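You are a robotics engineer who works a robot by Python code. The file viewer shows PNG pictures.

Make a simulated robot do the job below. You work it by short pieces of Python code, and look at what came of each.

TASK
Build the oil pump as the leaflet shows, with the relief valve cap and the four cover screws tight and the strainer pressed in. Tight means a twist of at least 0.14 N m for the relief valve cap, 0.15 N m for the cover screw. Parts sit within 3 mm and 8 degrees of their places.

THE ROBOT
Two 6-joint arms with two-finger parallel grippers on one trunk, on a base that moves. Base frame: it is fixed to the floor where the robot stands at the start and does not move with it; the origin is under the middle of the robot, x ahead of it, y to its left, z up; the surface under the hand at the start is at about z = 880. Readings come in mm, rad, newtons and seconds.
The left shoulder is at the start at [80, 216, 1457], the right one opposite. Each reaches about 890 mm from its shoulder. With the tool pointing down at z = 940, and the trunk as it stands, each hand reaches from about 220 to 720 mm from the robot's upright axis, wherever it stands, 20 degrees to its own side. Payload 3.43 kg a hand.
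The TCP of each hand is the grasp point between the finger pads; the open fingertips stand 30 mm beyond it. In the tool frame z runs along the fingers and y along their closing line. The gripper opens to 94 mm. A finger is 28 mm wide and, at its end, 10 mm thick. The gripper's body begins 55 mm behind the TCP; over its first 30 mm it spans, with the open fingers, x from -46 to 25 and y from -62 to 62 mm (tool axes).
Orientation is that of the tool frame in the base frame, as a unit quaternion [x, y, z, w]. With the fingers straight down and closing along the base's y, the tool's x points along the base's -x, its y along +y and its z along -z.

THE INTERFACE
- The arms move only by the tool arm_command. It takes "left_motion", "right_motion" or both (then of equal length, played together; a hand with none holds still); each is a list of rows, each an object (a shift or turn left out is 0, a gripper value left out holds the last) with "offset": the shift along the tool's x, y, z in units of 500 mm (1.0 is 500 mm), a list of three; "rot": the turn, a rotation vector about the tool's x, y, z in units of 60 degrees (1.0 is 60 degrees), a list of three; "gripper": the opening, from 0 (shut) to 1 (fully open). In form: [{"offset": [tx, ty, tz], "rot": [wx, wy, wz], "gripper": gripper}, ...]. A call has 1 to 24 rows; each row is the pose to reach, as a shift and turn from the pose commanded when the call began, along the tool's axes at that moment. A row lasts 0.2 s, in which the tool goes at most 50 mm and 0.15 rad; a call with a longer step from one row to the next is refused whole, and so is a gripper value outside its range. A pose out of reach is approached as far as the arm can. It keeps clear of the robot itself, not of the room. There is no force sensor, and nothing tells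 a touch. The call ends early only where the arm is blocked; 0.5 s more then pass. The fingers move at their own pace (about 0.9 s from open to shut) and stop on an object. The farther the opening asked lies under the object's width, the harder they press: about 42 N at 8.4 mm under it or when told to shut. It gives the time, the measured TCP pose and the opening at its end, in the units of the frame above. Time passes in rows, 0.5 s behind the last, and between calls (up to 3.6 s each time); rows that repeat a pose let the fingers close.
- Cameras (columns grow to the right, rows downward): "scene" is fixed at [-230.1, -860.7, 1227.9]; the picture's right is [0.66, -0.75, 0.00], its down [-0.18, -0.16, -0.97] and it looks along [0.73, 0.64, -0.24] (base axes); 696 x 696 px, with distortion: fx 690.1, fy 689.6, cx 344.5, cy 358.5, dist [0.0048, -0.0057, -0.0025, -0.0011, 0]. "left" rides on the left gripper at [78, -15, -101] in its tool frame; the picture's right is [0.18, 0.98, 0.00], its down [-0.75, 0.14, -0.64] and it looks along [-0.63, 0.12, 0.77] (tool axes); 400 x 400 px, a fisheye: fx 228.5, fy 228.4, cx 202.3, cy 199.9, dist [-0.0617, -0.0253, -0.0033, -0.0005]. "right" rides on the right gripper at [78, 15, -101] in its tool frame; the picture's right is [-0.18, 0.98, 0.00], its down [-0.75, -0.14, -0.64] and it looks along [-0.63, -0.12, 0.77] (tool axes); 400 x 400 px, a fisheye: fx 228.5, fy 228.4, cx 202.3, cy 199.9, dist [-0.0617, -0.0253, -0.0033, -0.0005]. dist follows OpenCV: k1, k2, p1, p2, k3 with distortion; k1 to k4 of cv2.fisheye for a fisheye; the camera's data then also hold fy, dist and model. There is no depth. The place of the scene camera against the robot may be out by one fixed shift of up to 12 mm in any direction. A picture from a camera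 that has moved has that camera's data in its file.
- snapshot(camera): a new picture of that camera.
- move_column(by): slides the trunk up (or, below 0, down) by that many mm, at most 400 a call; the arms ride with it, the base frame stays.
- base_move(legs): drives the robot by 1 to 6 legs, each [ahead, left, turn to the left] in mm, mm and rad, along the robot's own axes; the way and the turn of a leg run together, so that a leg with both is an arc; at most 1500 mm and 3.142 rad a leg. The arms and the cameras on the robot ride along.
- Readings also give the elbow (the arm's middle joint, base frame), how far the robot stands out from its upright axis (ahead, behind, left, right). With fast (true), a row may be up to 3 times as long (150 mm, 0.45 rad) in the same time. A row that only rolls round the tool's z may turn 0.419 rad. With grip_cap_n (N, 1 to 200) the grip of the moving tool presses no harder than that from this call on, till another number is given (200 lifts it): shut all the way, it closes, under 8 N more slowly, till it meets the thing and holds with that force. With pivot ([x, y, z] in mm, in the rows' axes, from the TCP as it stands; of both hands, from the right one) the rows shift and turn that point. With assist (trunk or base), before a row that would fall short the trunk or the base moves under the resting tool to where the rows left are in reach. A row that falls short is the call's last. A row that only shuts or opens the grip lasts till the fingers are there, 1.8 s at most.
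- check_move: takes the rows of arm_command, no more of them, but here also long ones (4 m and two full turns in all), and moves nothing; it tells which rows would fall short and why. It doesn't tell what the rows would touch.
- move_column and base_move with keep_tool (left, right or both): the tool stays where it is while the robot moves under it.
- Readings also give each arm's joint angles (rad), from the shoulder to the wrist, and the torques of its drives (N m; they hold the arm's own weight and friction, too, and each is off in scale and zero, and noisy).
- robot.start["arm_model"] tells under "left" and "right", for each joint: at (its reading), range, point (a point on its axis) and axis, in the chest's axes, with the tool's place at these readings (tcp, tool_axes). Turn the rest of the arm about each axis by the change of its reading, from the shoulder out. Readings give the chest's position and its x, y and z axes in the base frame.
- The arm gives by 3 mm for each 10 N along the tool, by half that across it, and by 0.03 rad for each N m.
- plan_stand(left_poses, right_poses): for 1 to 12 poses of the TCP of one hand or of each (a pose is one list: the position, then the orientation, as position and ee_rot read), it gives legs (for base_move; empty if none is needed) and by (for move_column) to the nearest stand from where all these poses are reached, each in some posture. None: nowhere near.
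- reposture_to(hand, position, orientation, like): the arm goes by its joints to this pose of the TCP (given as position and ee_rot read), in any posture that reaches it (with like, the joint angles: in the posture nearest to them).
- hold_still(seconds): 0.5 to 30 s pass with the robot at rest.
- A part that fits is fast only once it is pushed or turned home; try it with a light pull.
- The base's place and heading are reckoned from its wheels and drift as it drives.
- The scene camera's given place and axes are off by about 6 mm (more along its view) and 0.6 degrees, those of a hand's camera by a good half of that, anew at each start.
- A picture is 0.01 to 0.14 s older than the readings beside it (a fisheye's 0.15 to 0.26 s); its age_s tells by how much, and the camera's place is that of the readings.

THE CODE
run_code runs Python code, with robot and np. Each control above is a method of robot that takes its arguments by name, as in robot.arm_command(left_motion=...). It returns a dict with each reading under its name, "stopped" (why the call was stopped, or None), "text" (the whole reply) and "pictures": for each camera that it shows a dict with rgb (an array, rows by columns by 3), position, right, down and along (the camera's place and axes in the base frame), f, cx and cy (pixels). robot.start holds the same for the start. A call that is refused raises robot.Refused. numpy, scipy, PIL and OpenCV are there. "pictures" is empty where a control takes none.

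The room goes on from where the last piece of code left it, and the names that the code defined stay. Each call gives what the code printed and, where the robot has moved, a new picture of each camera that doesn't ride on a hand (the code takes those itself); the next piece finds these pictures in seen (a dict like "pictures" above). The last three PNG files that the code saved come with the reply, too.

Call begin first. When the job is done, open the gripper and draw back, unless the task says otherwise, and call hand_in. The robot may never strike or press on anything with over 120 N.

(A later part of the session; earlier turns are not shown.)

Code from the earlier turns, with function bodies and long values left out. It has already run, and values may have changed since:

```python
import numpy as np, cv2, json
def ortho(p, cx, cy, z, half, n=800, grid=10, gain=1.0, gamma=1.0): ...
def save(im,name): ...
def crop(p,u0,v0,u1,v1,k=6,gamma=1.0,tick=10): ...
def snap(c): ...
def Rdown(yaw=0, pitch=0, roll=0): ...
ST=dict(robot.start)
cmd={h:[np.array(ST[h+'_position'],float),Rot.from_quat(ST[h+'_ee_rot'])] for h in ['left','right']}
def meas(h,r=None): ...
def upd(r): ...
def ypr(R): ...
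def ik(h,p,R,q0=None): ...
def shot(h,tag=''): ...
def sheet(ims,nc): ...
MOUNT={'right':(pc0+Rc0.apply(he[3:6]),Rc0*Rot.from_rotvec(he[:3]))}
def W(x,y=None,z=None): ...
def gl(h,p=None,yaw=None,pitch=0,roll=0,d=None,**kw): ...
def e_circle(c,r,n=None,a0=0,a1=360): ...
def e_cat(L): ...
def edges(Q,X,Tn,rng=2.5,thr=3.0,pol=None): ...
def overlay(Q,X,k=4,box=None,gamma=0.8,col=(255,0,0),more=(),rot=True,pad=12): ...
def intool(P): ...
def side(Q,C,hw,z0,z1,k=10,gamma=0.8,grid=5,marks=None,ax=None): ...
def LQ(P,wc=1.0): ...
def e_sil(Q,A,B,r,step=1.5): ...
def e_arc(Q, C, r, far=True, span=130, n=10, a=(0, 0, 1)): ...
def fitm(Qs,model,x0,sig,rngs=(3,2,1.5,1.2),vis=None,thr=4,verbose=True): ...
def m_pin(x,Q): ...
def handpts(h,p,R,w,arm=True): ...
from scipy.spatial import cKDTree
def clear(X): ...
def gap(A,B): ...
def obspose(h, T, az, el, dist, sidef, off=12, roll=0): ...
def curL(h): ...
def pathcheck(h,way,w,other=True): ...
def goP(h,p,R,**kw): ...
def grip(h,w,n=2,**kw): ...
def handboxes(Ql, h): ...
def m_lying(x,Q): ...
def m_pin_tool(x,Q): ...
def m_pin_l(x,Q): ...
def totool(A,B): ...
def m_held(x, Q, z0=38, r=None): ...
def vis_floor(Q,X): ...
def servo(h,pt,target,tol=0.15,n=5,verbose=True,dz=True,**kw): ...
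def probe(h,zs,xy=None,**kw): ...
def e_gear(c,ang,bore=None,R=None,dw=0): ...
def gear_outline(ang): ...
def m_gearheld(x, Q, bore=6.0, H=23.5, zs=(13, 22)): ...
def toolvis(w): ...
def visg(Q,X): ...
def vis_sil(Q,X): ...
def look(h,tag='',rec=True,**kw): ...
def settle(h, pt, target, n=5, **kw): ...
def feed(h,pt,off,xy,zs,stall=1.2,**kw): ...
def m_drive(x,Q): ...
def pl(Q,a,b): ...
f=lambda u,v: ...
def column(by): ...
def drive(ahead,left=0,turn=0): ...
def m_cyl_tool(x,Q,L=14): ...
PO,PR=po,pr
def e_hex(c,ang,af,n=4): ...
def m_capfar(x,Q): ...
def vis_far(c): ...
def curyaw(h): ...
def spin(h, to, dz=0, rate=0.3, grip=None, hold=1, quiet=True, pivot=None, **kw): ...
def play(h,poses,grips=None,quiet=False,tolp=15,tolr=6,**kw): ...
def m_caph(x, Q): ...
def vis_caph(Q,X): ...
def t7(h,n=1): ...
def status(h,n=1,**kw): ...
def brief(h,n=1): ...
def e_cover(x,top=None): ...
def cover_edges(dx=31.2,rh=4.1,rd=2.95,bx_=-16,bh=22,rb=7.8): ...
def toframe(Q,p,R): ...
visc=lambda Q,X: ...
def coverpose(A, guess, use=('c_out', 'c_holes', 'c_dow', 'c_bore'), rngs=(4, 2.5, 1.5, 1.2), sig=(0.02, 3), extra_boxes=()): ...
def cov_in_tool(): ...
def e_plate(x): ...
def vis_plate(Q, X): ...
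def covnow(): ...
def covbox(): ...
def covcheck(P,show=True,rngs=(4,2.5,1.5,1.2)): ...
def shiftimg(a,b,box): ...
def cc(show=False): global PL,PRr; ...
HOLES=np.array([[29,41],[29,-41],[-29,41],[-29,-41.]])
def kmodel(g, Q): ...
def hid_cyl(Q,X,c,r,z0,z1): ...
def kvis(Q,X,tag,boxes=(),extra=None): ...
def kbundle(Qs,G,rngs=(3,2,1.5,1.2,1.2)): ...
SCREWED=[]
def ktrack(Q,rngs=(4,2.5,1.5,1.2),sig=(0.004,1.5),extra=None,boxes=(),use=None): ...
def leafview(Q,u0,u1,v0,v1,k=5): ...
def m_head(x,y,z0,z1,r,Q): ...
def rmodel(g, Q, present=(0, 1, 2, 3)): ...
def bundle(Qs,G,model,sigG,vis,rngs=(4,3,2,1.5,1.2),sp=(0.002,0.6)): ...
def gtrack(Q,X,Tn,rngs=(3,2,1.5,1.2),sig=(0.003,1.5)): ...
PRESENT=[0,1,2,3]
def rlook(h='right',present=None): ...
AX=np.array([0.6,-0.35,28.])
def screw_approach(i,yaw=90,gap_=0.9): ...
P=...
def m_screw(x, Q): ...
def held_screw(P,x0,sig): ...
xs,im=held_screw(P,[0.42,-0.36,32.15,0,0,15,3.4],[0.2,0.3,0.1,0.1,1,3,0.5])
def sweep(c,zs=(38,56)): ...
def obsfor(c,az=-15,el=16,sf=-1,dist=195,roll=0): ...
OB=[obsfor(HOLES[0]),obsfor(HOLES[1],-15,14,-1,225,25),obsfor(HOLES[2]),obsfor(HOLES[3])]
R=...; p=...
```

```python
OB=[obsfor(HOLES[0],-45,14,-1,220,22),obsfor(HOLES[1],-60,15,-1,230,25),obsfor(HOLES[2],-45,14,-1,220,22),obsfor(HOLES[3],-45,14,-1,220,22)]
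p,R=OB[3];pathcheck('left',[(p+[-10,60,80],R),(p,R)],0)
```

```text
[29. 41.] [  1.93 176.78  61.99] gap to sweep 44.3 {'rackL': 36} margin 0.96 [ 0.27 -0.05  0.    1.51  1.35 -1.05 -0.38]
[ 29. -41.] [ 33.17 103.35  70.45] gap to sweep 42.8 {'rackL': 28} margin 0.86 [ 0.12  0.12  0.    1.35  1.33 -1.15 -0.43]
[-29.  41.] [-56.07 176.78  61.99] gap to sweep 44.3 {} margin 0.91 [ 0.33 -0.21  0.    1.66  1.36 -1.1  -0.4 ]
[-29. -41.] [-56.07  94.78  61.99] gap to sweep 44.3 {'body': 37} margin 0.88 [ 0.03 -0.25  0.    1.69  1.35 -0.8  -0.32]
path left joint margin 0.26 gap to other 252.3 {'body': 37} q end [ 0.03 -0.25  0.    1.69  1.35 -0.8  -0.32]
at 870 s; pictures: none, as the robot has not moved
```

```python
goP('left',p+[-10,60,80],R,quiet=True,grip=0,hold=0);goP('left',p,R,quiet=True,hold=2)
c=HOLES[3];R90=Rdown(90)
gl('right',[-10,-200,85],90,step=12,quiet=True,hold=0);print(ST['right_width'])
gl('right',[c[0],c[1]-10,85],90,step=12,quiet=True,hold=1);print(ST['right_width'])
spin('right',170,rate=0.15);R0=Rdown(170)
gl('right',np.r_[c-R0.apply(AX)[:2]-[1,0],64],170,step=8,hold=3)
def hb_(h='right'): return handboxes(None,h)
def pair(tag=''):
    A=ktrack(LQ(shot('right',tag),0.3),extra=[([-7,-7,23],[7,7,33]),([-4.5,-4.5,30],[4.5,4.5,49])],boxes=handboxes(None,'left'));B=ktrack(LQ(shot('left',tag),0.3),boxes=handboxes(None,'right'))
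    print('right tcp',A['tp'],ypr(A['tR']),A['fit'],'vs cmd',A['tp']-curL('right')[0],'| obs',B['tp']-curL('left')[0],B['fit']);return A,B
A,B=pair('screw')
save(np.hstack([overlay(A,A['obs'][0],4,box=(100,20,300,220),gamma=0.6),overlay(B,B['obs'][0],4,box=(130,0,330,200),gamma=0.6)]),'a.png')
save(side(B,c,22,0,45,14,0.6),'b.png')
```

```text
12.9
12.9
right t=881.9 cmdL=[-30.65 -41.24  64.  ] ypr=[170.  -0.   0.] err=[ 0.56  1.01 -1.51] rerr=[-0.14  0.21  0.05] w=12.9 q=[-0.37  0.29  1.57 -0.   -1.87 -2.6 ] 
right tcp [-30.07 -40.63  64.33] [170.27   0.07   0.05] (150, 0.24) vs cmd [0.58 0.61 0.33] | obs [ 0.31  0.57 -1.01] (135, 0.31)
at 882 s; pictures: scene, a.png, b.png
```

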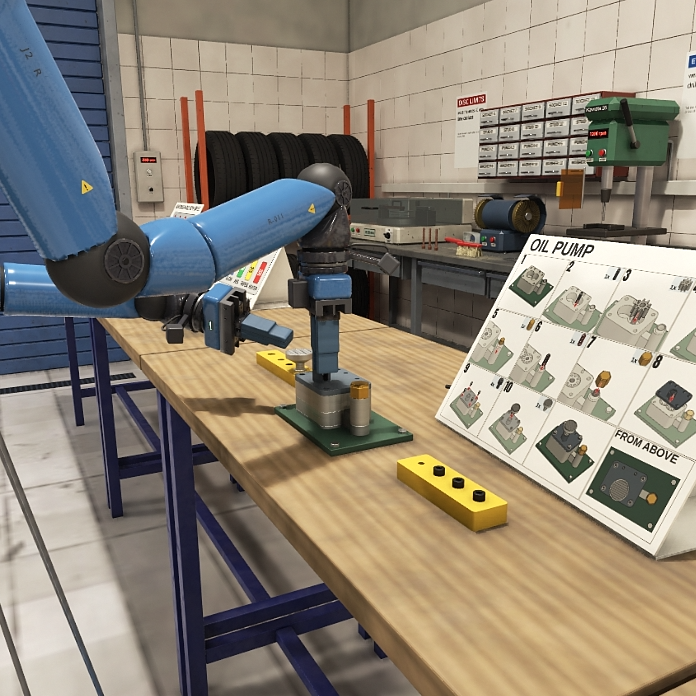

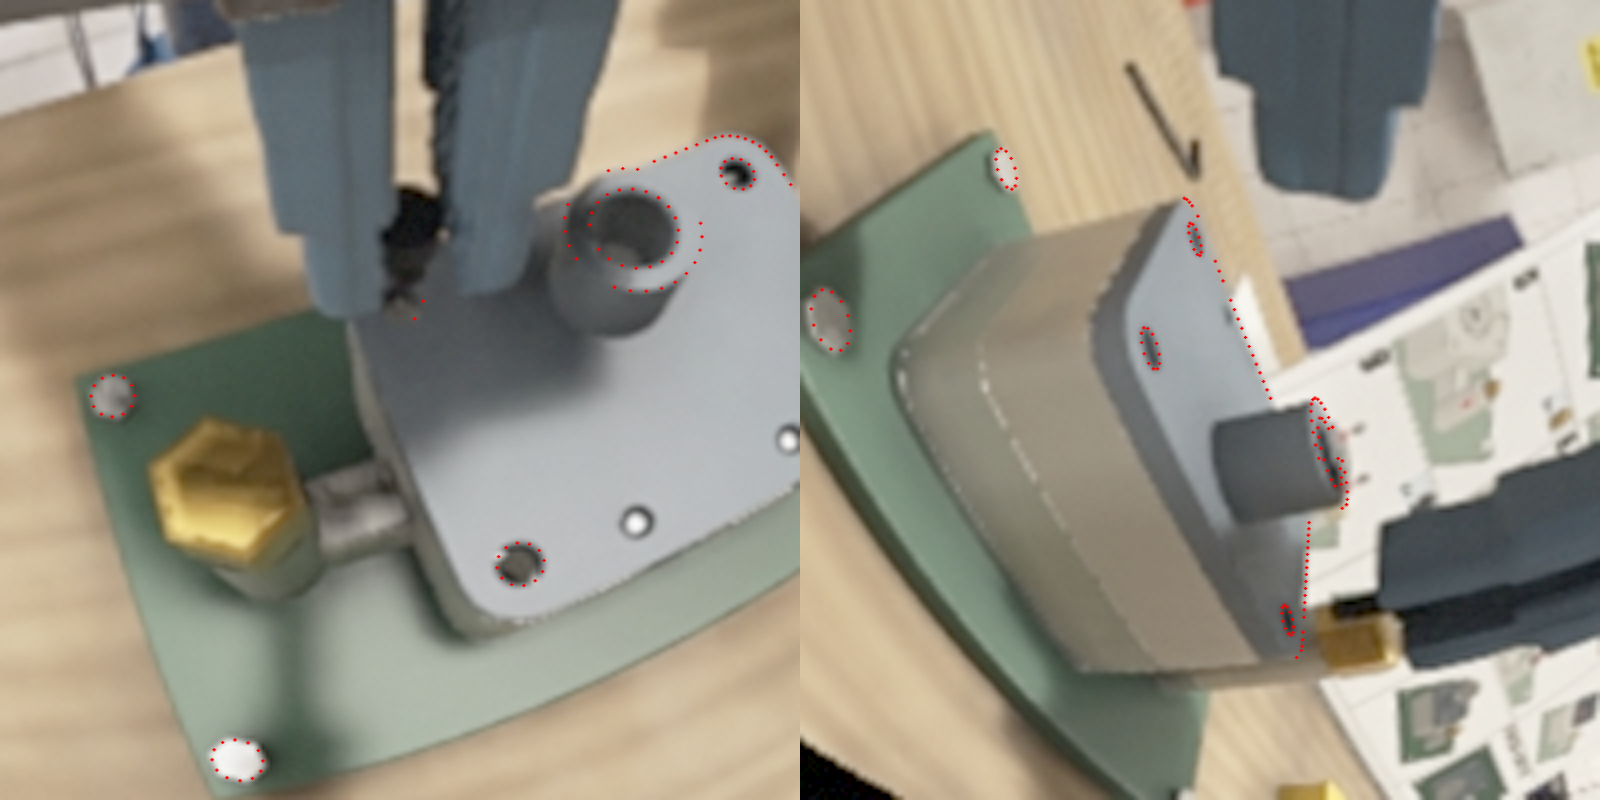

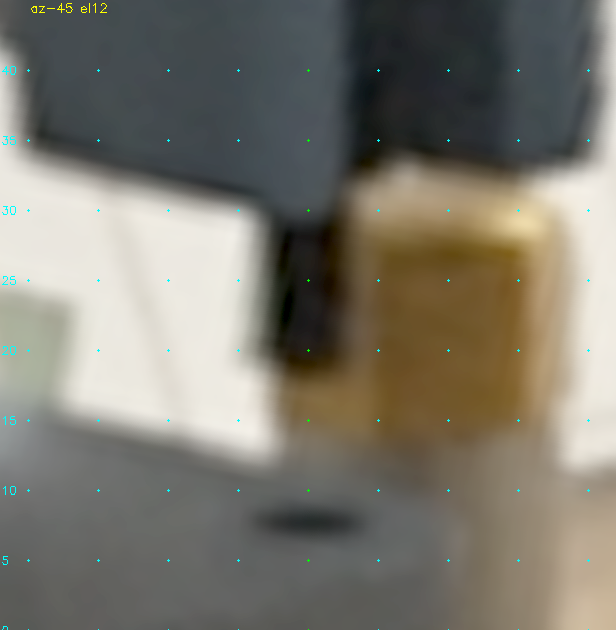

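```python
TIP=np.array([0.15,-0.45,45.4])
SX=[([-7,-7,23],[7,7,33]),([-4.5,-4.5,30],[4.5,4.5,49])]
def rl(): return ktrack(LQ(shot('right','screw'),0.3),extra=SX,boxes=handboxes(None,'left'))
def m_shank(x,Q,z0,z1): return e_sil(Q,[x[0],x[1],z0],[x[0],x[1],z1],x[2],8)
def obs_shank(B,X,z0,z1):
    x=fitm([B],lambda x,Q:m_shank(x,Q,z0,z1),[X[0],X[1],3.5],[0.7,0.7,0.3],rngs=(2,1.5,1.2),verbose=False)
    d=X[:2]-B['position'][:2];d/=np.linalg.norm(d);rt=np.array([d[1],-d[0]]);return (x[:2]-X[:2])@rt,x[2],rt
def centre_tip(c,yaw,z=10,n=4):
    E=[]
    for i in range(n):
        if E: gl('right',np.r_[c,z+0.3*(i%2)]-np.mean(E,0),yaw,quiet=True,hold=3,step=4)
        A=rl();X=A['tp']+A['tR'].apply(TIP);E.append(X-curL('right')[0]);B=ktrack(LQ(shot('left','obs'),0.3),boxes=handboxes(None,'right'))
        u,r,rt=obs_shank(B,X,X[2]+1.5,X[2]+8.5);print(' tip',X,ypr(A['tR']),A['fit'],'observer: shank is %.2f to the right of that, r %.2f'%(u,r),B['fit'])
    return np.mean(E,0),A,B
off,A,B=centre_tip(c,170,10,5)
save(np.hstack([overlay(A,np.vstack([e_circle([*c,7.55],4.25,16)[0]]),10,box=(180,115,240,178),gamma=0.5),side(B,c,22,0,45,14,0.6)]),'a.png');print(off)
```

```text
tip [-29.9  -40.22  18.95] [170.27   0.07   0.07] (147, 0.24) observer: shank is -0.63 to the right of that, r 3.33 (134, 0.33)
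 tip [-28.77 -41.25  10.52] [170.3   -0.04   0.09] (138, 0.17) observer: shank is -0.23 to the right of that, r 3.19 (134, 0.3)
 tip [-28.48 -41.16  10.18] [170.31  -0.05   0.07] (139, 0.17) observer: shank is -0.10 to the right of that, r 3.14 (134, 0.31)
 tip [-28.51 -41.14  10.17] [170.31  -0.02   0.07] (137, 0.22) observer: shank is -0.16 to the right of that, r 3.12 (134, 0.29)
 tip [-29.21 -40.72  10.16] [170.32   0.01   0.14] (150, 0.25) observer: shank is -0.27 to the right of that, r 3.22 (130, 0.36)
[  1.12   0.86 -44.88]
at 886 s; pictures: scene, a.png
```

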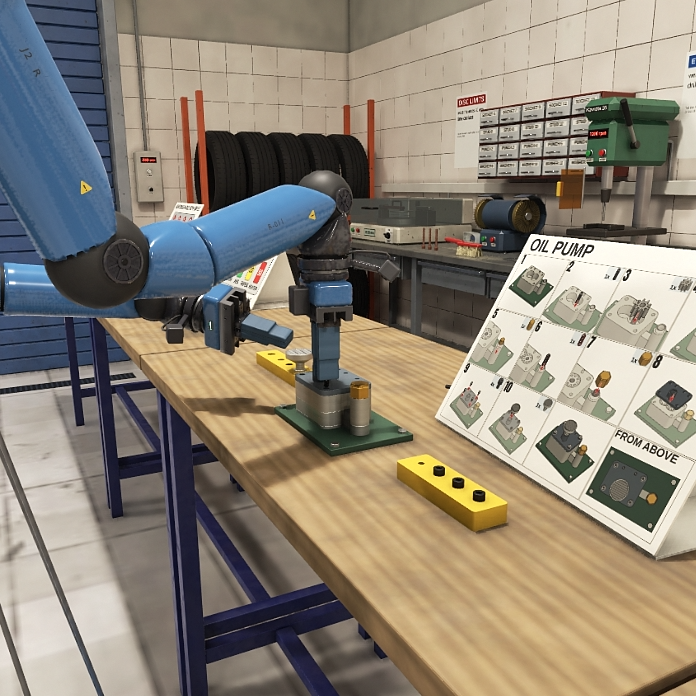

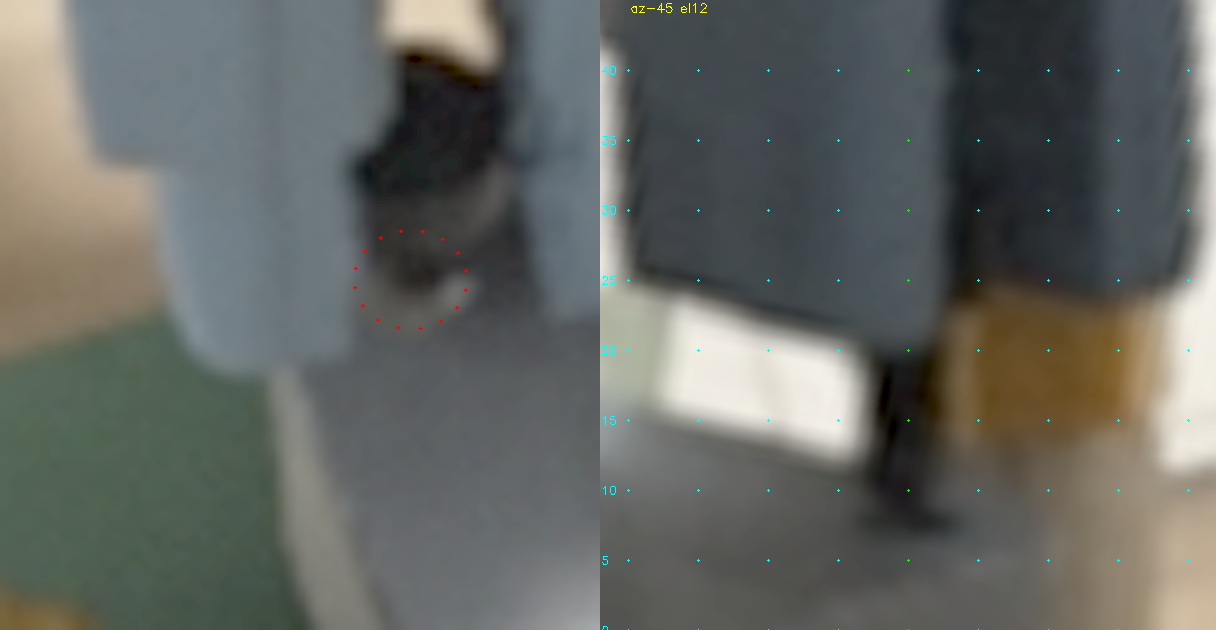

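```python
def sfeed(c,off,yaw,zs,stall=1.1):
    for z in zs:
        gl('right',np.r_[c,z]-off,yaw,quiet=True,hold=2,step=2);A=rl();X=A['tp']+A['tR'].apply(TIP)
        print(' aim %.1f'%z,'tip',X,ypr(A['tR']),A['fit'],ST['right_width'],np.array(ST['right_joint torques'])[[1,3,5,6]])
        if X[2]-z>stall: return A,X
    return A,X
A,X=sfeed(c,off,170,[8,6.5,5,3.5,2,0.8,-0.4,-1.6,-2.8,-4,-5.2])
B=ktrack(LQ(shot('left','obs'),0.3),boxes=handboxes(None,'right'))
save(np.hstack([crop(A,180,115,240,178,10,0.5,0)[::-1,::-1],side(B,c,22,0,45,14,0.6)]),'a.png')
```

```text
aim 8.0 tip [-28.95 -40.6    7.53] [170.28   0.03   0.16] (143, 0.18) 12.9 [14.05  7.08  0.09  0.02]
 aim 6.5 tip [-29.3  -41.47   6.09] [170.31   0.05   0.12] (141, 0.25) 12.9 [15.11  6.66  0.01 -0.01]
 aim 5.0 tip [-28.66 -41.     5.03] [170.3   -0.04   0.11] (139, 0.22) 12.9 [14.09  6.98  0.08 -0.05]
 aim 3.5 tip [-28.52 -41.03   3.81] [170.33   0.07   0.15] (140, 0.26) 12.9 [14.37  7.08  0.   -0.04]
 aim 2.0 tip [-29.09 -40.47   2.44] [170.31   0.04   0.14] (146, 0.25) 12.9 [14.36  6.81  0.02 -0.11]
 aim 0.8 tip [-29.03 -40.45   0.87] [170.28   0.06   0.12] (142, 0.25) 12.9 [14.52  6.92  0.05 -0.04]
 aim -0.4 tip [-29.2  -41.19  -0.25] [170.31   0.05   0.13] (141, 0.25) 12.9 [14.4   7.07  0.05 -0.03]
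 aim -1.6 tip [-29.26 -40.75  -0.87] [170.3   -0.02   0.07] (135, 0.23) 12.9 [13.27  6.77  0.16 -0.05]
 aim -2.8 tip [-29.22 -40.76  -0.82] [170.28  -0.03   0.09] (140, 0.25) 12.9 [11.79  5.57  0.25 -0.01]
at 892 s; pictures: scene, a.png
```

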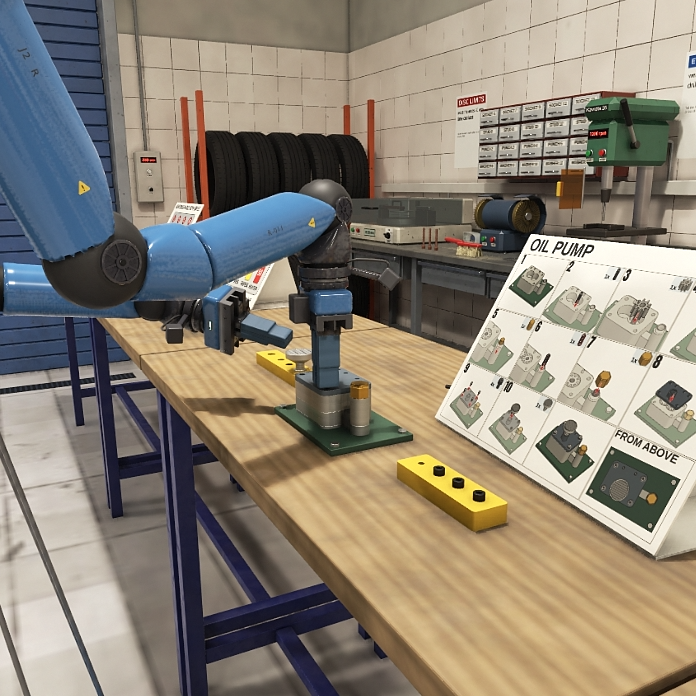

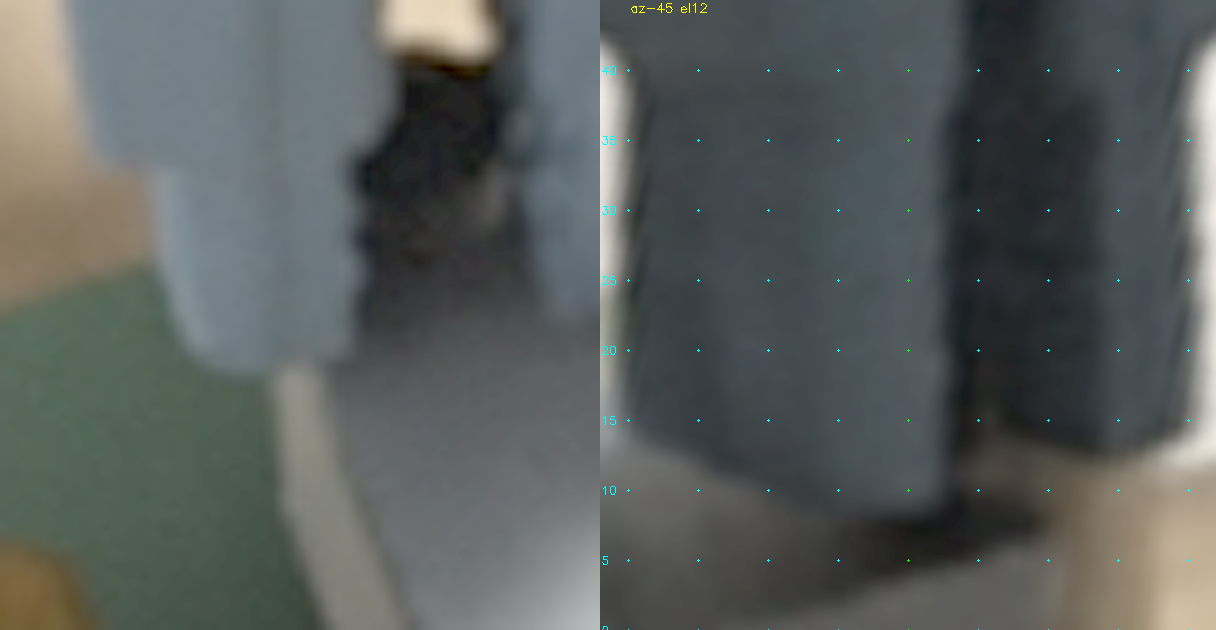

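```python
def sstat(tag=''):
    A=rl();X=A['tp']+A['tR'].apply(TIP)
    print(tag,'yaw %.0f'%curyaw('right'),'cmdz %.1f'%curL('right')[0][2],'tip',X,'tcpz %.2f'%A['tp'][2],ypr(A['tR']),A['fit'],ST['right_width'],np.array(ST['right_joint torques'])[[1,3,5,6]]);return A
ims=[]
for y in (140,100,50,0,-50,-100,-140):
    spin('right',y,rate=0.2,hold=2);A=sstat();ims.append(crop(A,180,115,240,178,6,0.5,0)[::-1,::-1])
save(sheet(ims,4),'a.png')
```

```text
yaw 140 cmdz 42.1 tip [-29.01 -40.69  -0.83] tcpz 44.57 [140.95  -0.03  -0.03] (118, 0.21) 12.9 [12.14  5.5   0.24 -0.06]
 yaw 100 cmdz 42.1 tip [-28.88 -40.5   -1.4 ] tcpz 43.99 [100.94  -0.46  -0.29] (65, 0.11) 12.9 [11.41  5.52 -0.05 -0.02]
 yaw 50 cmdz 42.1 tip [-28.51 -40.87  -1.15] tcpz 44.25 [50.84 -0.03 -0.26] (35, 0.13) 12.9 [11.87  5.8  -0.17 -0.01]
 yaw -0 cmdz 42.1 tip [-28.6  -41.25  -1.57] tcpz 43.83 [0.89 0.03 0.06] (99, 0.17) 12.9 [11.13  5.88 -0.52 -0.05]
 yaw -50 cmdz 42.1 tip [-29.1  -41.41  -1.79] tcpz 43.61 [-49.03  -0.33  -0.08] (171, 0.25) 12.9 [12.07  6.39  0.11 -0.03]
 yaw -100 cmdz 42.1 tip [-29.24 -41.06  -1.49] tcpz 43.90 [-99.08  -0.34  -0.24] (214, 0.27) 12.9 [12.68  6.02  0.09 -0.05]
 yaw -140 cmdz 42.1 tip [-29.32 -40.99  -2.03] tcpz 43.36 [-139.2     0.13   -0.31] (182, 0.28) 12.9 [14.18  6.68  0.14 -0.14]
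at 902 s; pictures: scene, a.png
```

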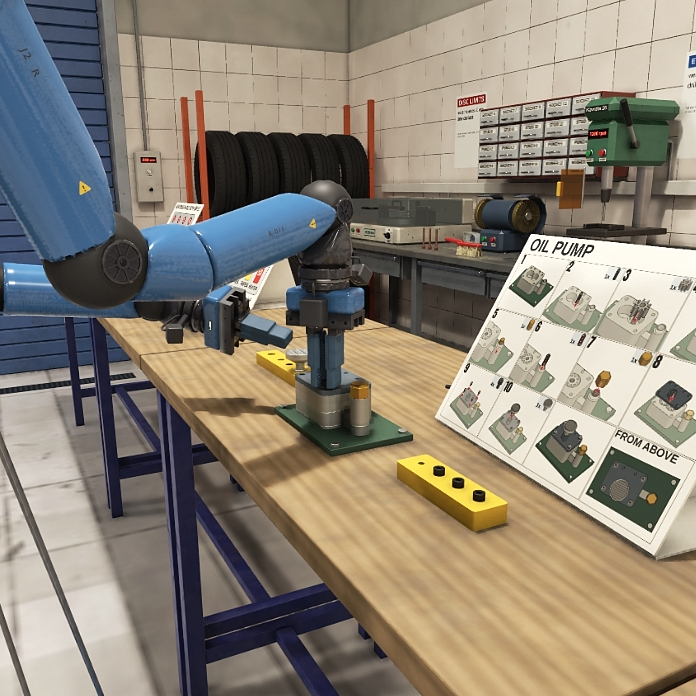

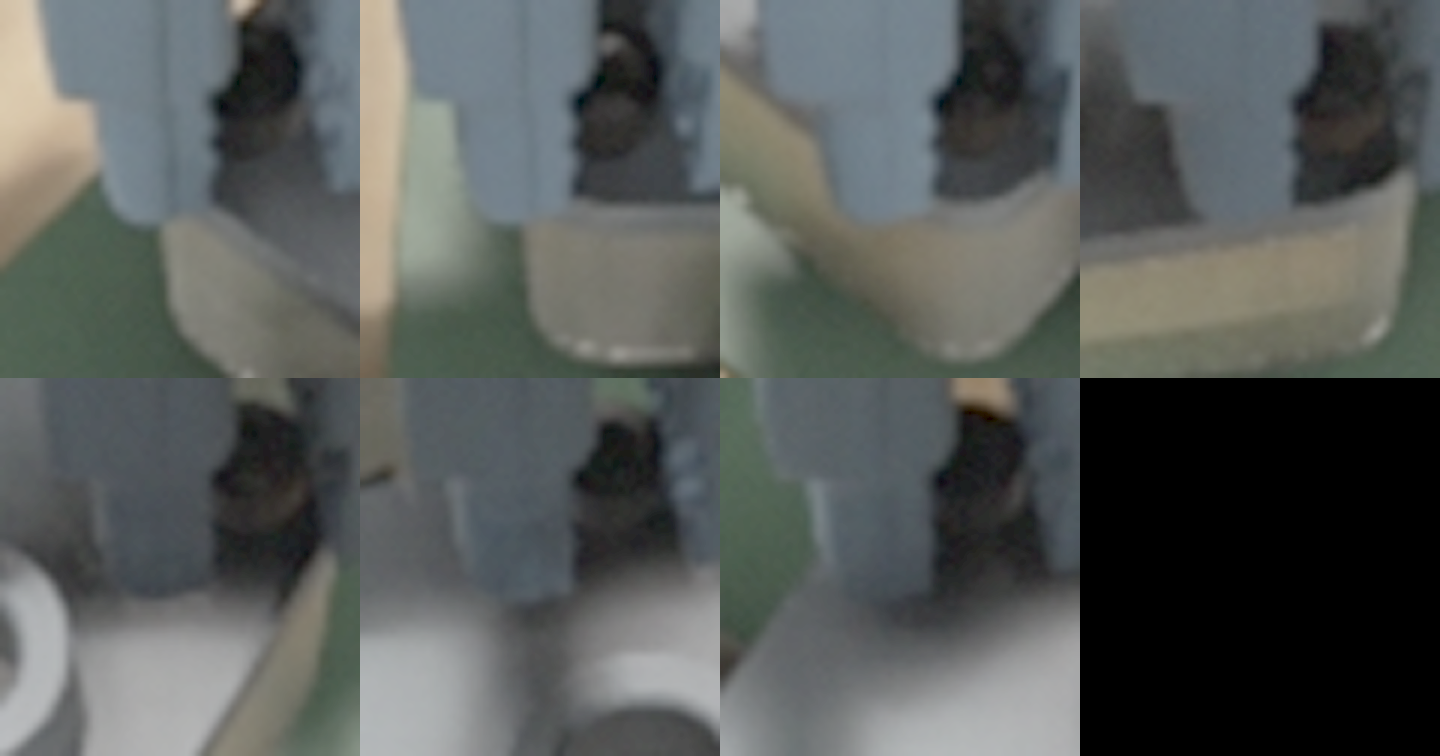

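```python
z0=curL('right')[0][2]
gl('right',d=[0,0,3.0],quiet=True,hold=3,step=2);A=sstat('pull')
gl('right',d=[0,0,-2.0],quiet=True,hold=2,step=2);grip('right',21,4,quiet=True)
def regrip(c,yaw=170,gapz=1.9,cap=12,verbose=True):
    R=Rdown(yaw);tgt=np.r_[c-R.apply(AX)[:2],7.55+31.15+gapz];E=[OFFR[0]]
    if curL('right')[0][2]<tgt[2]+1: gl('right',d=[0,0,tgt[2]+1-curL('right')[0][2]],quiet=True,hold=0)
    spin('right',yaw,rate=0.4,hold=1)
    for i in range(3):
        gl('right',tgt-np.mean(E,0)+[0,0,0.4*(2-i)],yaw,quiet=True,hold=2,step=3);A=rl();E.append(A['tp']+A['tR'].apply(AX)-R.apply(AX)-curL('right')[0])
    OFFR[0]=np.mean(E,0);hb=A['tR'].inv().apply(np.r_[c,7.55]-A['tp'])
    B=ktrack(LQ(shot('left','obs'),0.3),boxes=handboxes(None,'right'))
    if verbose: print(' open: hole in tool',hb,'off',OFFR[0],A['fit'])
    assert np.hypot(*(hb-AX)[:2])<1.1 and hb[2]>31.4
    grip('right',0,6,grip_cap_n=cap,quiet=True);return A,B
OFFR=[np.array([0.6,0.5,0.4])]
A,B=regrip(c);sstat('closed')
gl('right',d=[0,0,-1.0],quiet=True,hold=1,step=2)
for y in (60,-40,-140):
    spin('right',y,rate=0.25,hold=2);A2=sstat()
save(np.hstack([crop(A,180,115,240,178,10,0.5,0)[::-1,::-1],side(B,c,22,0,45,14,0.6)]),'a.png')
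```

```text
pull yaw -140 cmdz 45.1 tip [-29.43 -40.97  -1.97] tcpz 43.42 [-139.65    0.3    -0.35] (182, 0.27) 12.9 [19.11  8.76  0.25 -0.08]
 open: hole in tool [ 0.68 -0.83 33.29] off [0.46 0.66 0.51] (132, 0.21)
closed yaw 170 cmdz 40.1 tip [-29.01 -40.81  -5.25] tcpz 40.15 [170.54   0.15   0.07] (141, 0.26) 12.2 [16.06  7.65  0.22 -0.08]
 yaw 60 cmdz 39.1 tip [-29.03 -40.97  -5.22] tcpz 40.18 [61.39  0.19 -0.05] (43, 0.09) 12.2 [12.9   6.29 -0.33 -0.12]
 yaw -40 cmdz 39.1 tip [-29.23 -41.25  -6.  ] tcpz 39.40 [-39.31  -0.23  -0.22] (161, 0.25) 12.2 [14.57  6.2  -0.01 -0.12]
 yaw -140 cmdz 39.1 tip [-28.94 -40.41  -5.92] tcpz 39.48 [-139.16   -0.18   -0.42] (180, 0.31) 12.2 [15.84  7.45  0.02 -0.09]
at 920 s; pictures: scene, a.png
```

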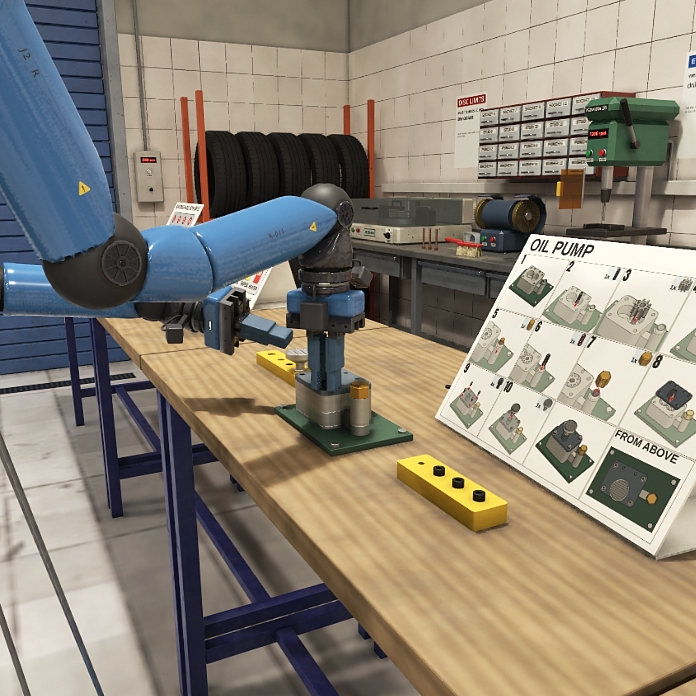

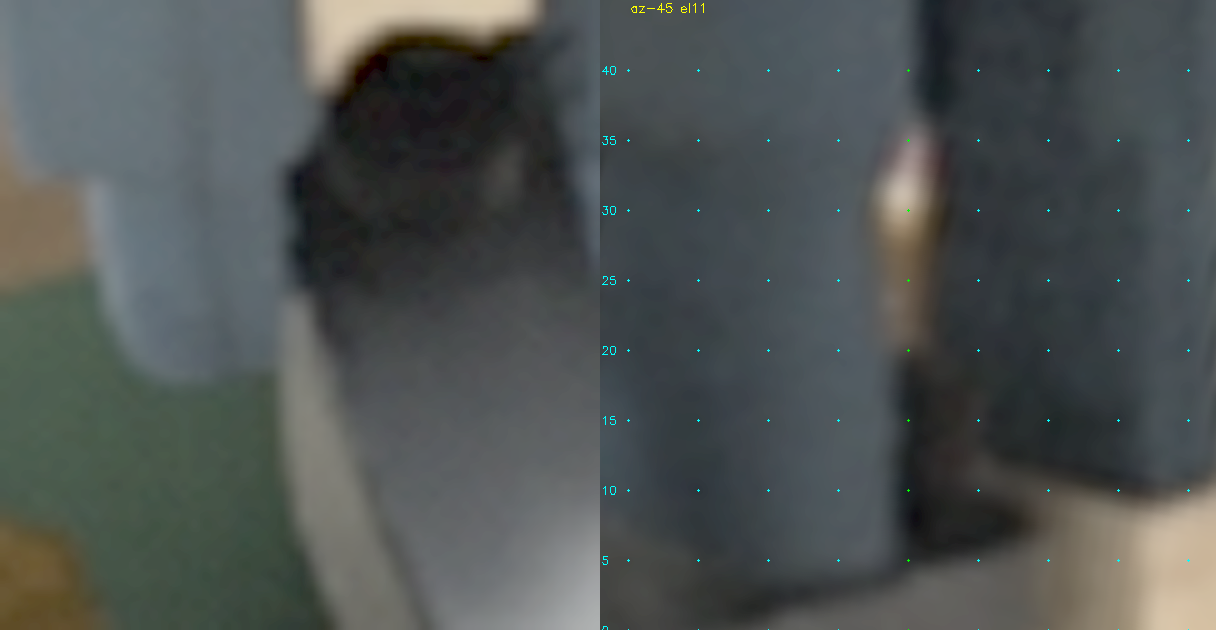

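```python
def headz(c,B):
    def mdl(x,Q): return e_cat([e_arc(Q,[c[0],c[1],x[0]-0.3],6.0,True,110,8)])
    best=None
    for z in np.arange(14,22,0.5):
        X,T=mdl([z],B);uv,n,ok,mag=edges(B,X,T,0.8,3);s=mag[ok].sum()
        if best is None or s>best[0]: best=(s,z)
    return fitm([B],mdl,[best[1]],[1.],rngs=(1.2,1.2),verbose=False)[0]
def peek(c):
    d=c-(curL('left')[0]+curL('left')[1].apply(MOUNT['left'][0]))[:2];az=np.degrees(np.arctan2(d[1],d[0]))
    gl('right',d=[0,0,1.5],quiet=True,hold=0);spin('right',az+180,rate=0.4,hold=3)
    B=ktrack(LQ(shot('left','obs'),0.3),boxes=handboxes(None,'right'));z=headz(c,B);print(' head top %.2f'%z,B['fit']);return z,side(B,c,16,0,30,14,0.55)
def turn(ys=(60,-40,-140),n=3,lim=0.09):
    gl('right',d=[0,0,-0.9],quiet=True,hold=1,step=2)
    for y in ys:
        spin('right',y,rate=0.25,hold=2);tq=t7('right',n);A=rl();print('  yaw',y,'t7 %.3f'%tq,'tcpz %.2f'%A['tp'][2],'lag %.2f'%(((ypr(A['tR'])[0]-y+180)%360)-180),A['fit'],ST['right_width'])
        if tq>lim: return True
    return False
ims=[]
grip('right',21,4,quiet=True);z,im=peek(c);ims.append(im)
A,B=regrip(c,gapz=2.1);print(' t7 at rest',t7('right',4));seated=turn()
if not seated: grip('right',21,4,quiet=True);z,im=peek(c);ims.append(im)
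save(np.hstack(ims),'a.png')
```

```text
head top 18.39 (107, 0.34)
 open: hole in tool [ 0.52  0.31 32.77] off [1.04 0.59 0.39] (136, 0.24)
 t7 at rest -0.0625
  yaw 60 t7 -0.050 tcpz 40.59 lag -0.14 (43, 0.13) 12.0
  yaw -40 t7 -0.047 tcpz 39.98 lag 0.42 (168, 0.22) 12.1
  yaw -140 t7 -0.060 tcpz 39.73 lag 0.34 (184, 0.33) 12.1
 head top 17.02 (106, 0.35)
at 948 s; pictures: scene, a.png
```

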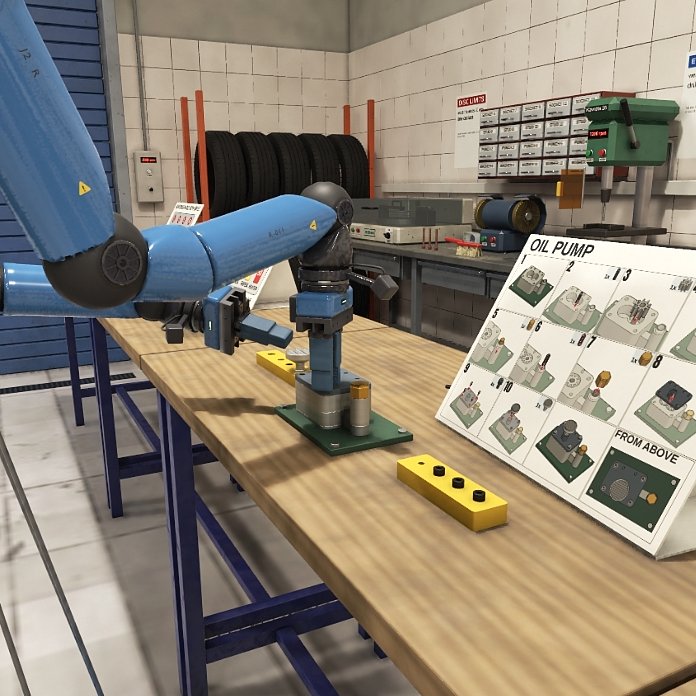

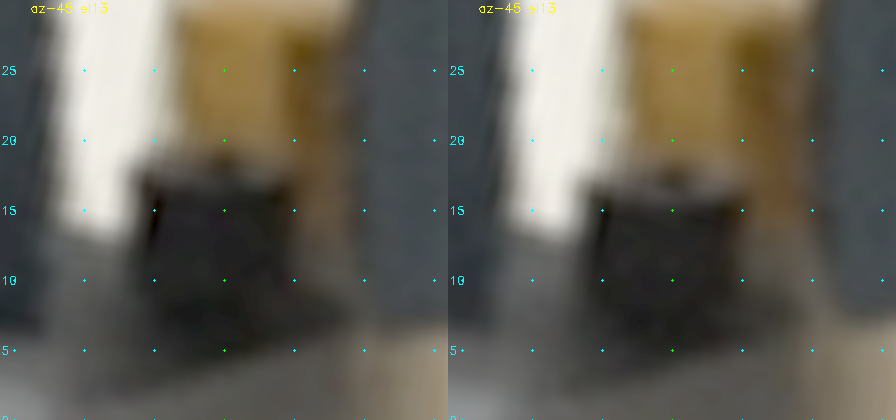

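```python
A,B=regrip(c,gapz=2.1,cap=16);print(' t7 at rest',t7('right',4));seated=turn(ys=(110,60,20,-20,-50,-80,-110,-140),lim=0.05)
if not seated: grip('right',21,4,quiet=True);z,im=peek(c);save(im,'a.png')
```

```text
open: hole in tool [ 0.54 -0.34 33.27] off [1.04 0.55 0.45] (134, 0.17)
 t7 at rest -0.05
  yaw 110 t7 -0.073 tcpz 40.75 lag 0.43 (59, 0.18) 12.0
  yaw 60 t7 -0.050 tcpz 40.68 lag 0.05 (43, 0.2) 12.1
  yaw 20 t7 -0.053 tcpz 40.21 lag 0.32 (64, 0.19) 12.1
  yaw -20 t7 -0.080 tcpz 40.25 lag 0.44 (138, 0.18) 12.1
  yaw -50 t7 -0.083 tcpz 40.05 lag 0.52 (174, 0.26) 12.1
  yaw -80 t7 -0.050 tcpz 40.16 lag 0.38 (206, 0.31) 12.1
  yaw -110 t7 -0.033 tcpz 40.10 lag 0.20 (202, 0.26) 12.1
  yaw -140 t7 -0.027 tcpz 39.88 lag 0.14 (177, 0.32) 12.1
 head top 16.01 (107, 0.33)
at 979 s; pictures: scene, a.png
```

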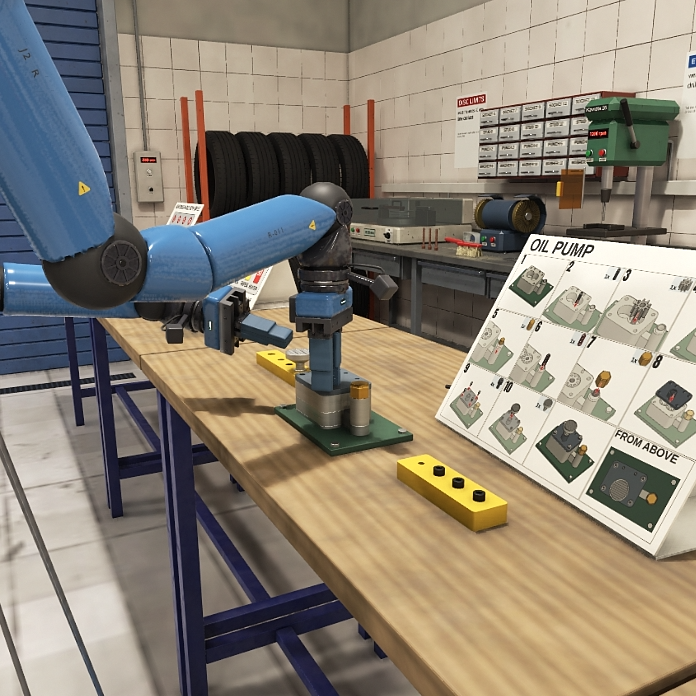

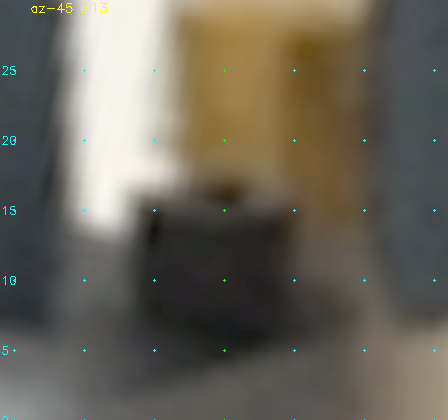

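```python
A,B=regrip(c,gapz=1.5,cap=30);t0=t7('right',6);print(' t7 at rest',t0)
gl('right',d=[0,0,-0.4],quiet=True,hold=1,step=2)
for y in range(150,-141,-20):
    spin('right',y,rate=0.15,hold=2);tq=t7('right',3);A=rl();print('  yaw',y,'t7 %.3f'%tq,'tcpz %.2f'%A['tp'][2],'lag %.2f'%(((ypr(A['tR'])[0]-y+180)%360)-180),A['fit'],ST['right_width'])
    if tq>0.05: break
```

```text
open: hole in tool [ 0.38 -0.13 32.02] off [0.84 0.68 0.63] (134, 0.22)
 t7 at rest -0.04666666666666667
  yaw 150 t7 -0.077 tcpz 39.66 lag 0.31 (145, 0.14) 11.7
  yaw 130 t7 -0.050 tcpz 39.63 lag 0.27 (105, 0.25) 11.7
  yaw 110 t7 -0.043 tcpz 39.33 lag 0.51 (57, 0.17) 11.7
  yaw 90 t7 0.000 tcpz 39.43 lag 0.48 (56, 0.11) 11.7
  yaw 70 t7 -0.040 tcpz 39.40 lag 0.47 (58, 0.14) 11.7
  yaw 50 t7 -0.030 tcpz 39.59 lag 0.46 (36, 0.16) 11.7
  yaw 30 t7 -0.073 tcpz 39.33 lag 0.50 (58, 0.14) 11.7
  yaw 10 t7 -0.033 tcpz 39.44 lag 0.51 (84, 0.15) 11.6
  yaw -10 t7 -0.020 tcpz 39.38 lag 0.52 (119, 0.29) 11.6
  yaw -30 t7 -0.037 tcpz 39.37 lag 0.48 (143, 0.13) 11.6
  yaw -50 t7 -0.033 tcpz 39.27 lag 0.55 (172, 0.24) 12.0
  yaw -70 t7 0.017 tcpz 39.66 lag 0.53 (187, 0.3) 12.0
  yaw -90 t7 -0.017 tcpz 39.86 lag 0.47 (212, 0.28) 12.1
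  yaw -110 t7 -0.017 tcpz 39.63 lag 0.33 (200, 0.3) 11.7
  yaw -130 t7 0.000 tcpz 39.39 lag 0.46 (202, 0.39) 11.9
at 1019 s; pictures: scene
```

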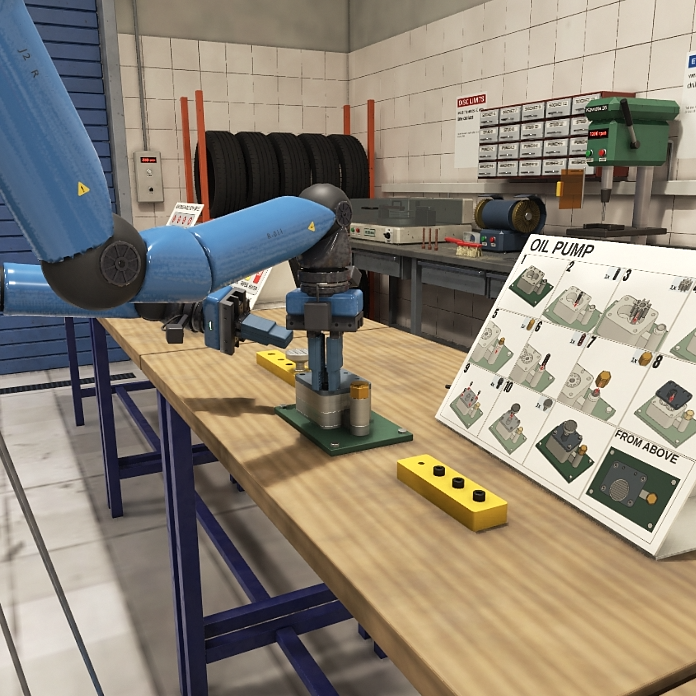

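```python
grip('right',21,4,quiet=True);z,im=peek(c)
def topview(c,h='right',yaw=170,back=62,zt=62):
    # camera nearly above the screw
    R=Rdown(yaw);pc=MOUNT[h][0];p=np.r_[c-R.apply([back,pc[1],0])[:2],zt]
    print(clear(handpts(h,p,R,30)));return p
gl('right',d=[0,0,28],quiet=True,hold=0,step=15);spin('right',90,rate=0.4)
TV=[]
for yaw,back,zt in [(90,0,64),(90,30,64),(90,60,64)]:
    gl('right',topview(c,yaw=yaw,back=back,zt=zt),yaw,quiet=True,hold=3,grip=30);TV.append(rl())
save(np.hstack([ortho(Q,c[0],c[1],15.6,11,420,0,1.6,0.6) for Q in TV]+[im]),'a.png')
```

```text
head top 15.39 (106, 0.36)
{'body': 26, 'tower': 18, 'boss': 13}
{'body': 26, 'boss': 3}
{'body': 26, 'boss': 3}
at 1030 s; pictures: scene, a.png
```

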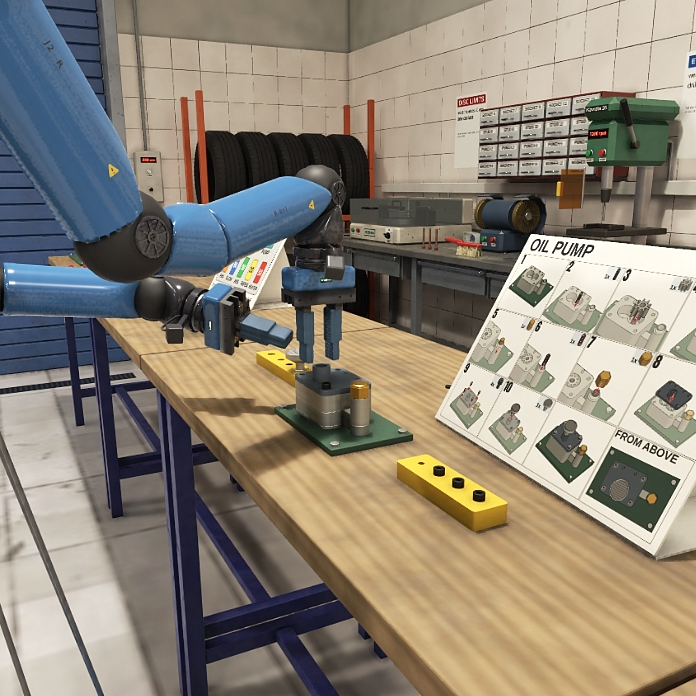

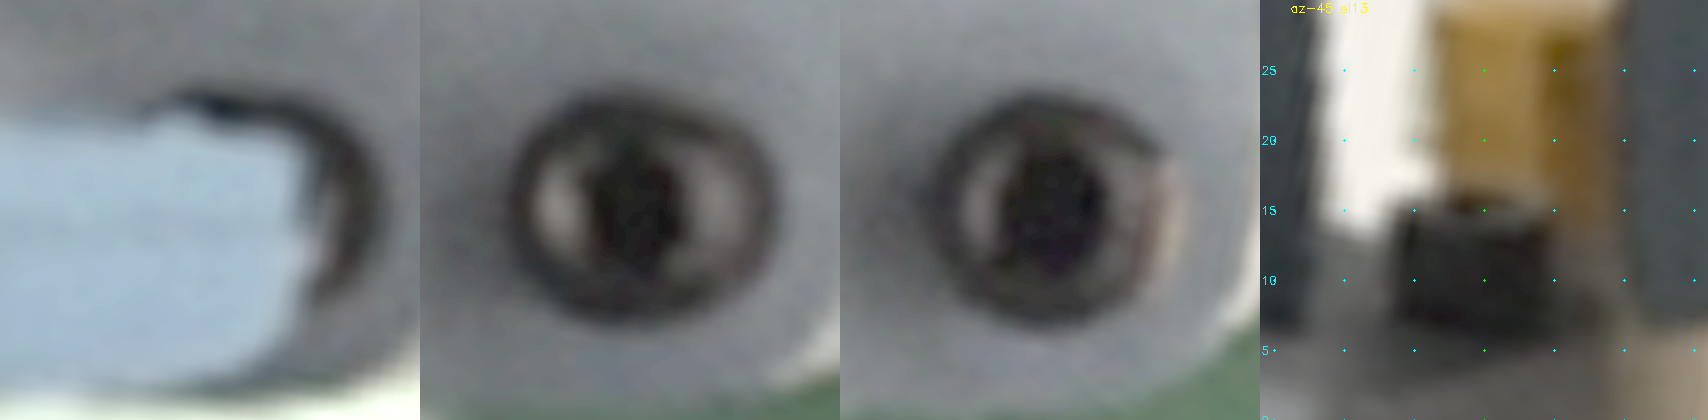

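```python
R=Rdown(90)
gl('right',np.r_[c-R.apply(AX)[:2]-OFFR[0][:2],66],90,quiet=True,grip=21,hold=1)
spin('right',170,rate=0.4)
def steps(y0,dy,n,rate=0.3,later=True):
    v=[]
    for i in range(1,n+1):
        spin('right',y0+dy*i,rate=rate,hold=0);a=ST['right_joint torques'][6];w=ST['right_width'];lag=np.degrees((meas('right')[1]*cmd['right'][1].inv()).as_rotvec())[2]
        b=np.nan
        if later: upd(robot.hold_still(seconds=0.5));b=ST['right_joint torques'][6]
        v.append((a,b,w,lag))
    v=np.array(v);print(' first',v[:,0],'mean %.3f'%v[:,0].mean(),'\n later',v[:,1],'mean %.3f'%v[:,1].mean(),'\n w',v[:,2],'lag %.2f'%v[:,3].mean());return v
print('free');vf=steps(170,-10,12)
gl('right',d=[0,0,-20],quiet=True,step=8,hold=0)
A,B=regrip(c,gapz=1.2,cap=200);print('w',ST['right_width'],'rest',t7('right',4))
print('gripped');vg=steps(170,-10,12)
```

```text
free
 first [-0.02 -0.04 -0.06 -0.01 -0.05 -0.02 -0.05 -0.06 -0.02 -0.05 -0.11  0.01] mean -0.040 
 later [-0.06 -0.09 -0.04 -0.09 -0.09 -0.09 -0.08 -0.07 -0.13 -0.06 -0.07 -0.08] mean -0.079 
 w [20.9 20.9 20.9 20.9 20.9 20.9 20.9 20.9 20.9 20.9 20.9 20.9] lag 0.02
 open: hole in tool [ 0.21 -0.32 32.84] off [0.84 0.46 0.97] (132, 0.23)
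w 11.3 rest -0.01
gripped
 first [ 0.22  0.2   0.1   0.    0.11  0.11  0.13  0.09  0.16 -0.03  0.03  0.1 ] mean 0.102 
 later [ 0.04  0.09  0.   -0.09  0.04  0.04  0.05  0.04  0.07 -0.12 -0.08 -0.01] mean 0.006 
 w [11.4 11.7 11.8 11.7 11.2 11.5 11.5 12.1 12.  12.  11.9 11.5] lag 0.41
at 1067 s; pictures: scene
```

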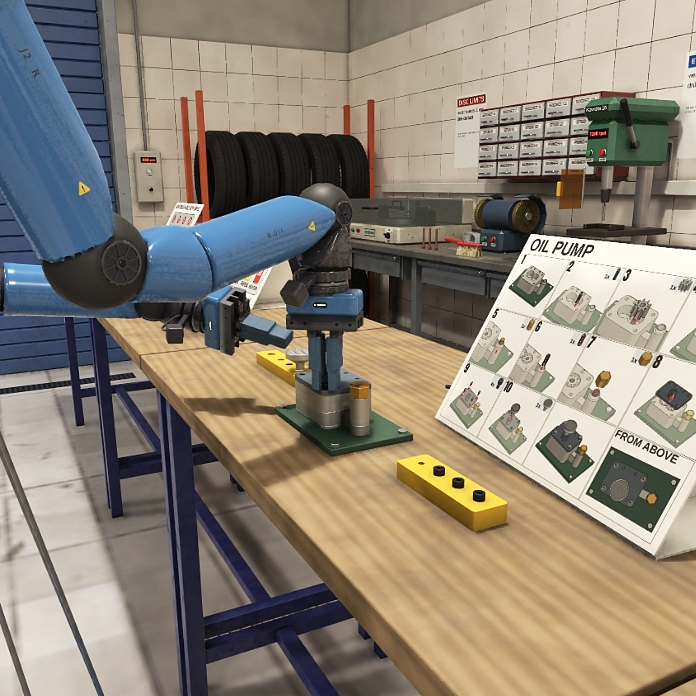

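```python
for k in range(8):
    spin('right',curyaw('right')-10,rate=0.3,hold=0);a=ST['right_joint torques'][6];print(round(curyaw('right')),a,ST['right_width'])
    if a>0.17: break
grip('right',21,4,quiet=True);z,im=peek(c)
SCREWED.append(c);PRESENT.remove(0)
gl('right',d=[0,0,45],quiet=True,hold=0,step=15);spin('right',90,rate=0.4)
gl('right',[-10,-200,85],90,quiet=True,hold=0)
p,R=OB[0];pathcheck('left',[(p,R)],0);goP('left',p,R,quiet=True,step=20)
def pick(i):
    A,hb=screw_approach(i,gap_=0.6)
    assert np.hypot(*(hb-AX)[:2])<0.9 and 31.3<hb[2]<32.6,hb
    grip('right',0,7,grip_cap_n=12,quiet=True);gl('right',d=[0,0,22],quiet=True,hold=3,step=4)
    P=shot('right','screw held');xs,im=held_screw(P,[hb[0],hb[1],hb[2],0,0,14.15,3.6],[0.3,0.3,0.1,0.1,1,0.3,0.3]);S=snap('scene');print('w',ST['right_width'])
    return xs,hb,im,S
xs,hb,im2,S=pick(1)
save(np.hstack([im2,crop(S,400,410,480,490,6,0.8,0)]),'a.png')
```

```text
40 0.1 11.5
30 0.17 11.9
20 0.16 12.1
10 -0.01 12.1
0 -0.02 11.9
-10 0.07 11.1
-20 0.13 11.1
-30 0.13 11.8
 head top 15.34 (107, 0.4)
path left joint margin 0.91 gap to other 256.3 {'rackL': 36} q end [ 0.27 -0.06  0.    1.52  1.35 -1.05 -0.37]
 head in tool [ 0.35 -0.84 42.38] off [ 0.31 -0.32 -0.78] [90.28  0.26 -0.01] (117, 0.12)
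 head in tool [ 0.4  -0.88 36.1 ] off [ 0.03 -0.39 -0.24] [90.3   0.22 -0.  ] (117, 0.11)
 head in tool [ 1.32 -0.06 33.54] off [ 0.67  0.47 -0.67] [90.23  0.22  0.03] (116, 0.24)
 head in tool [ 0.21 -0.45 32.36] off [ 0.35 -0.47 -0.51] [90.25  0.22 -0.01] (112, 0.14)
 head base in tool [ 0.31 -0.24 31.64] 23.7
fit [ 0.88 -0.11 31.66 -0.   -0.21 14.18  3.75] sd [0.11 0.09 0.1  0.09 0.14 0.26 0.1 ] n [22] res 0.12
w 12.4
at 1093 s; pictures: scene, a.png
```

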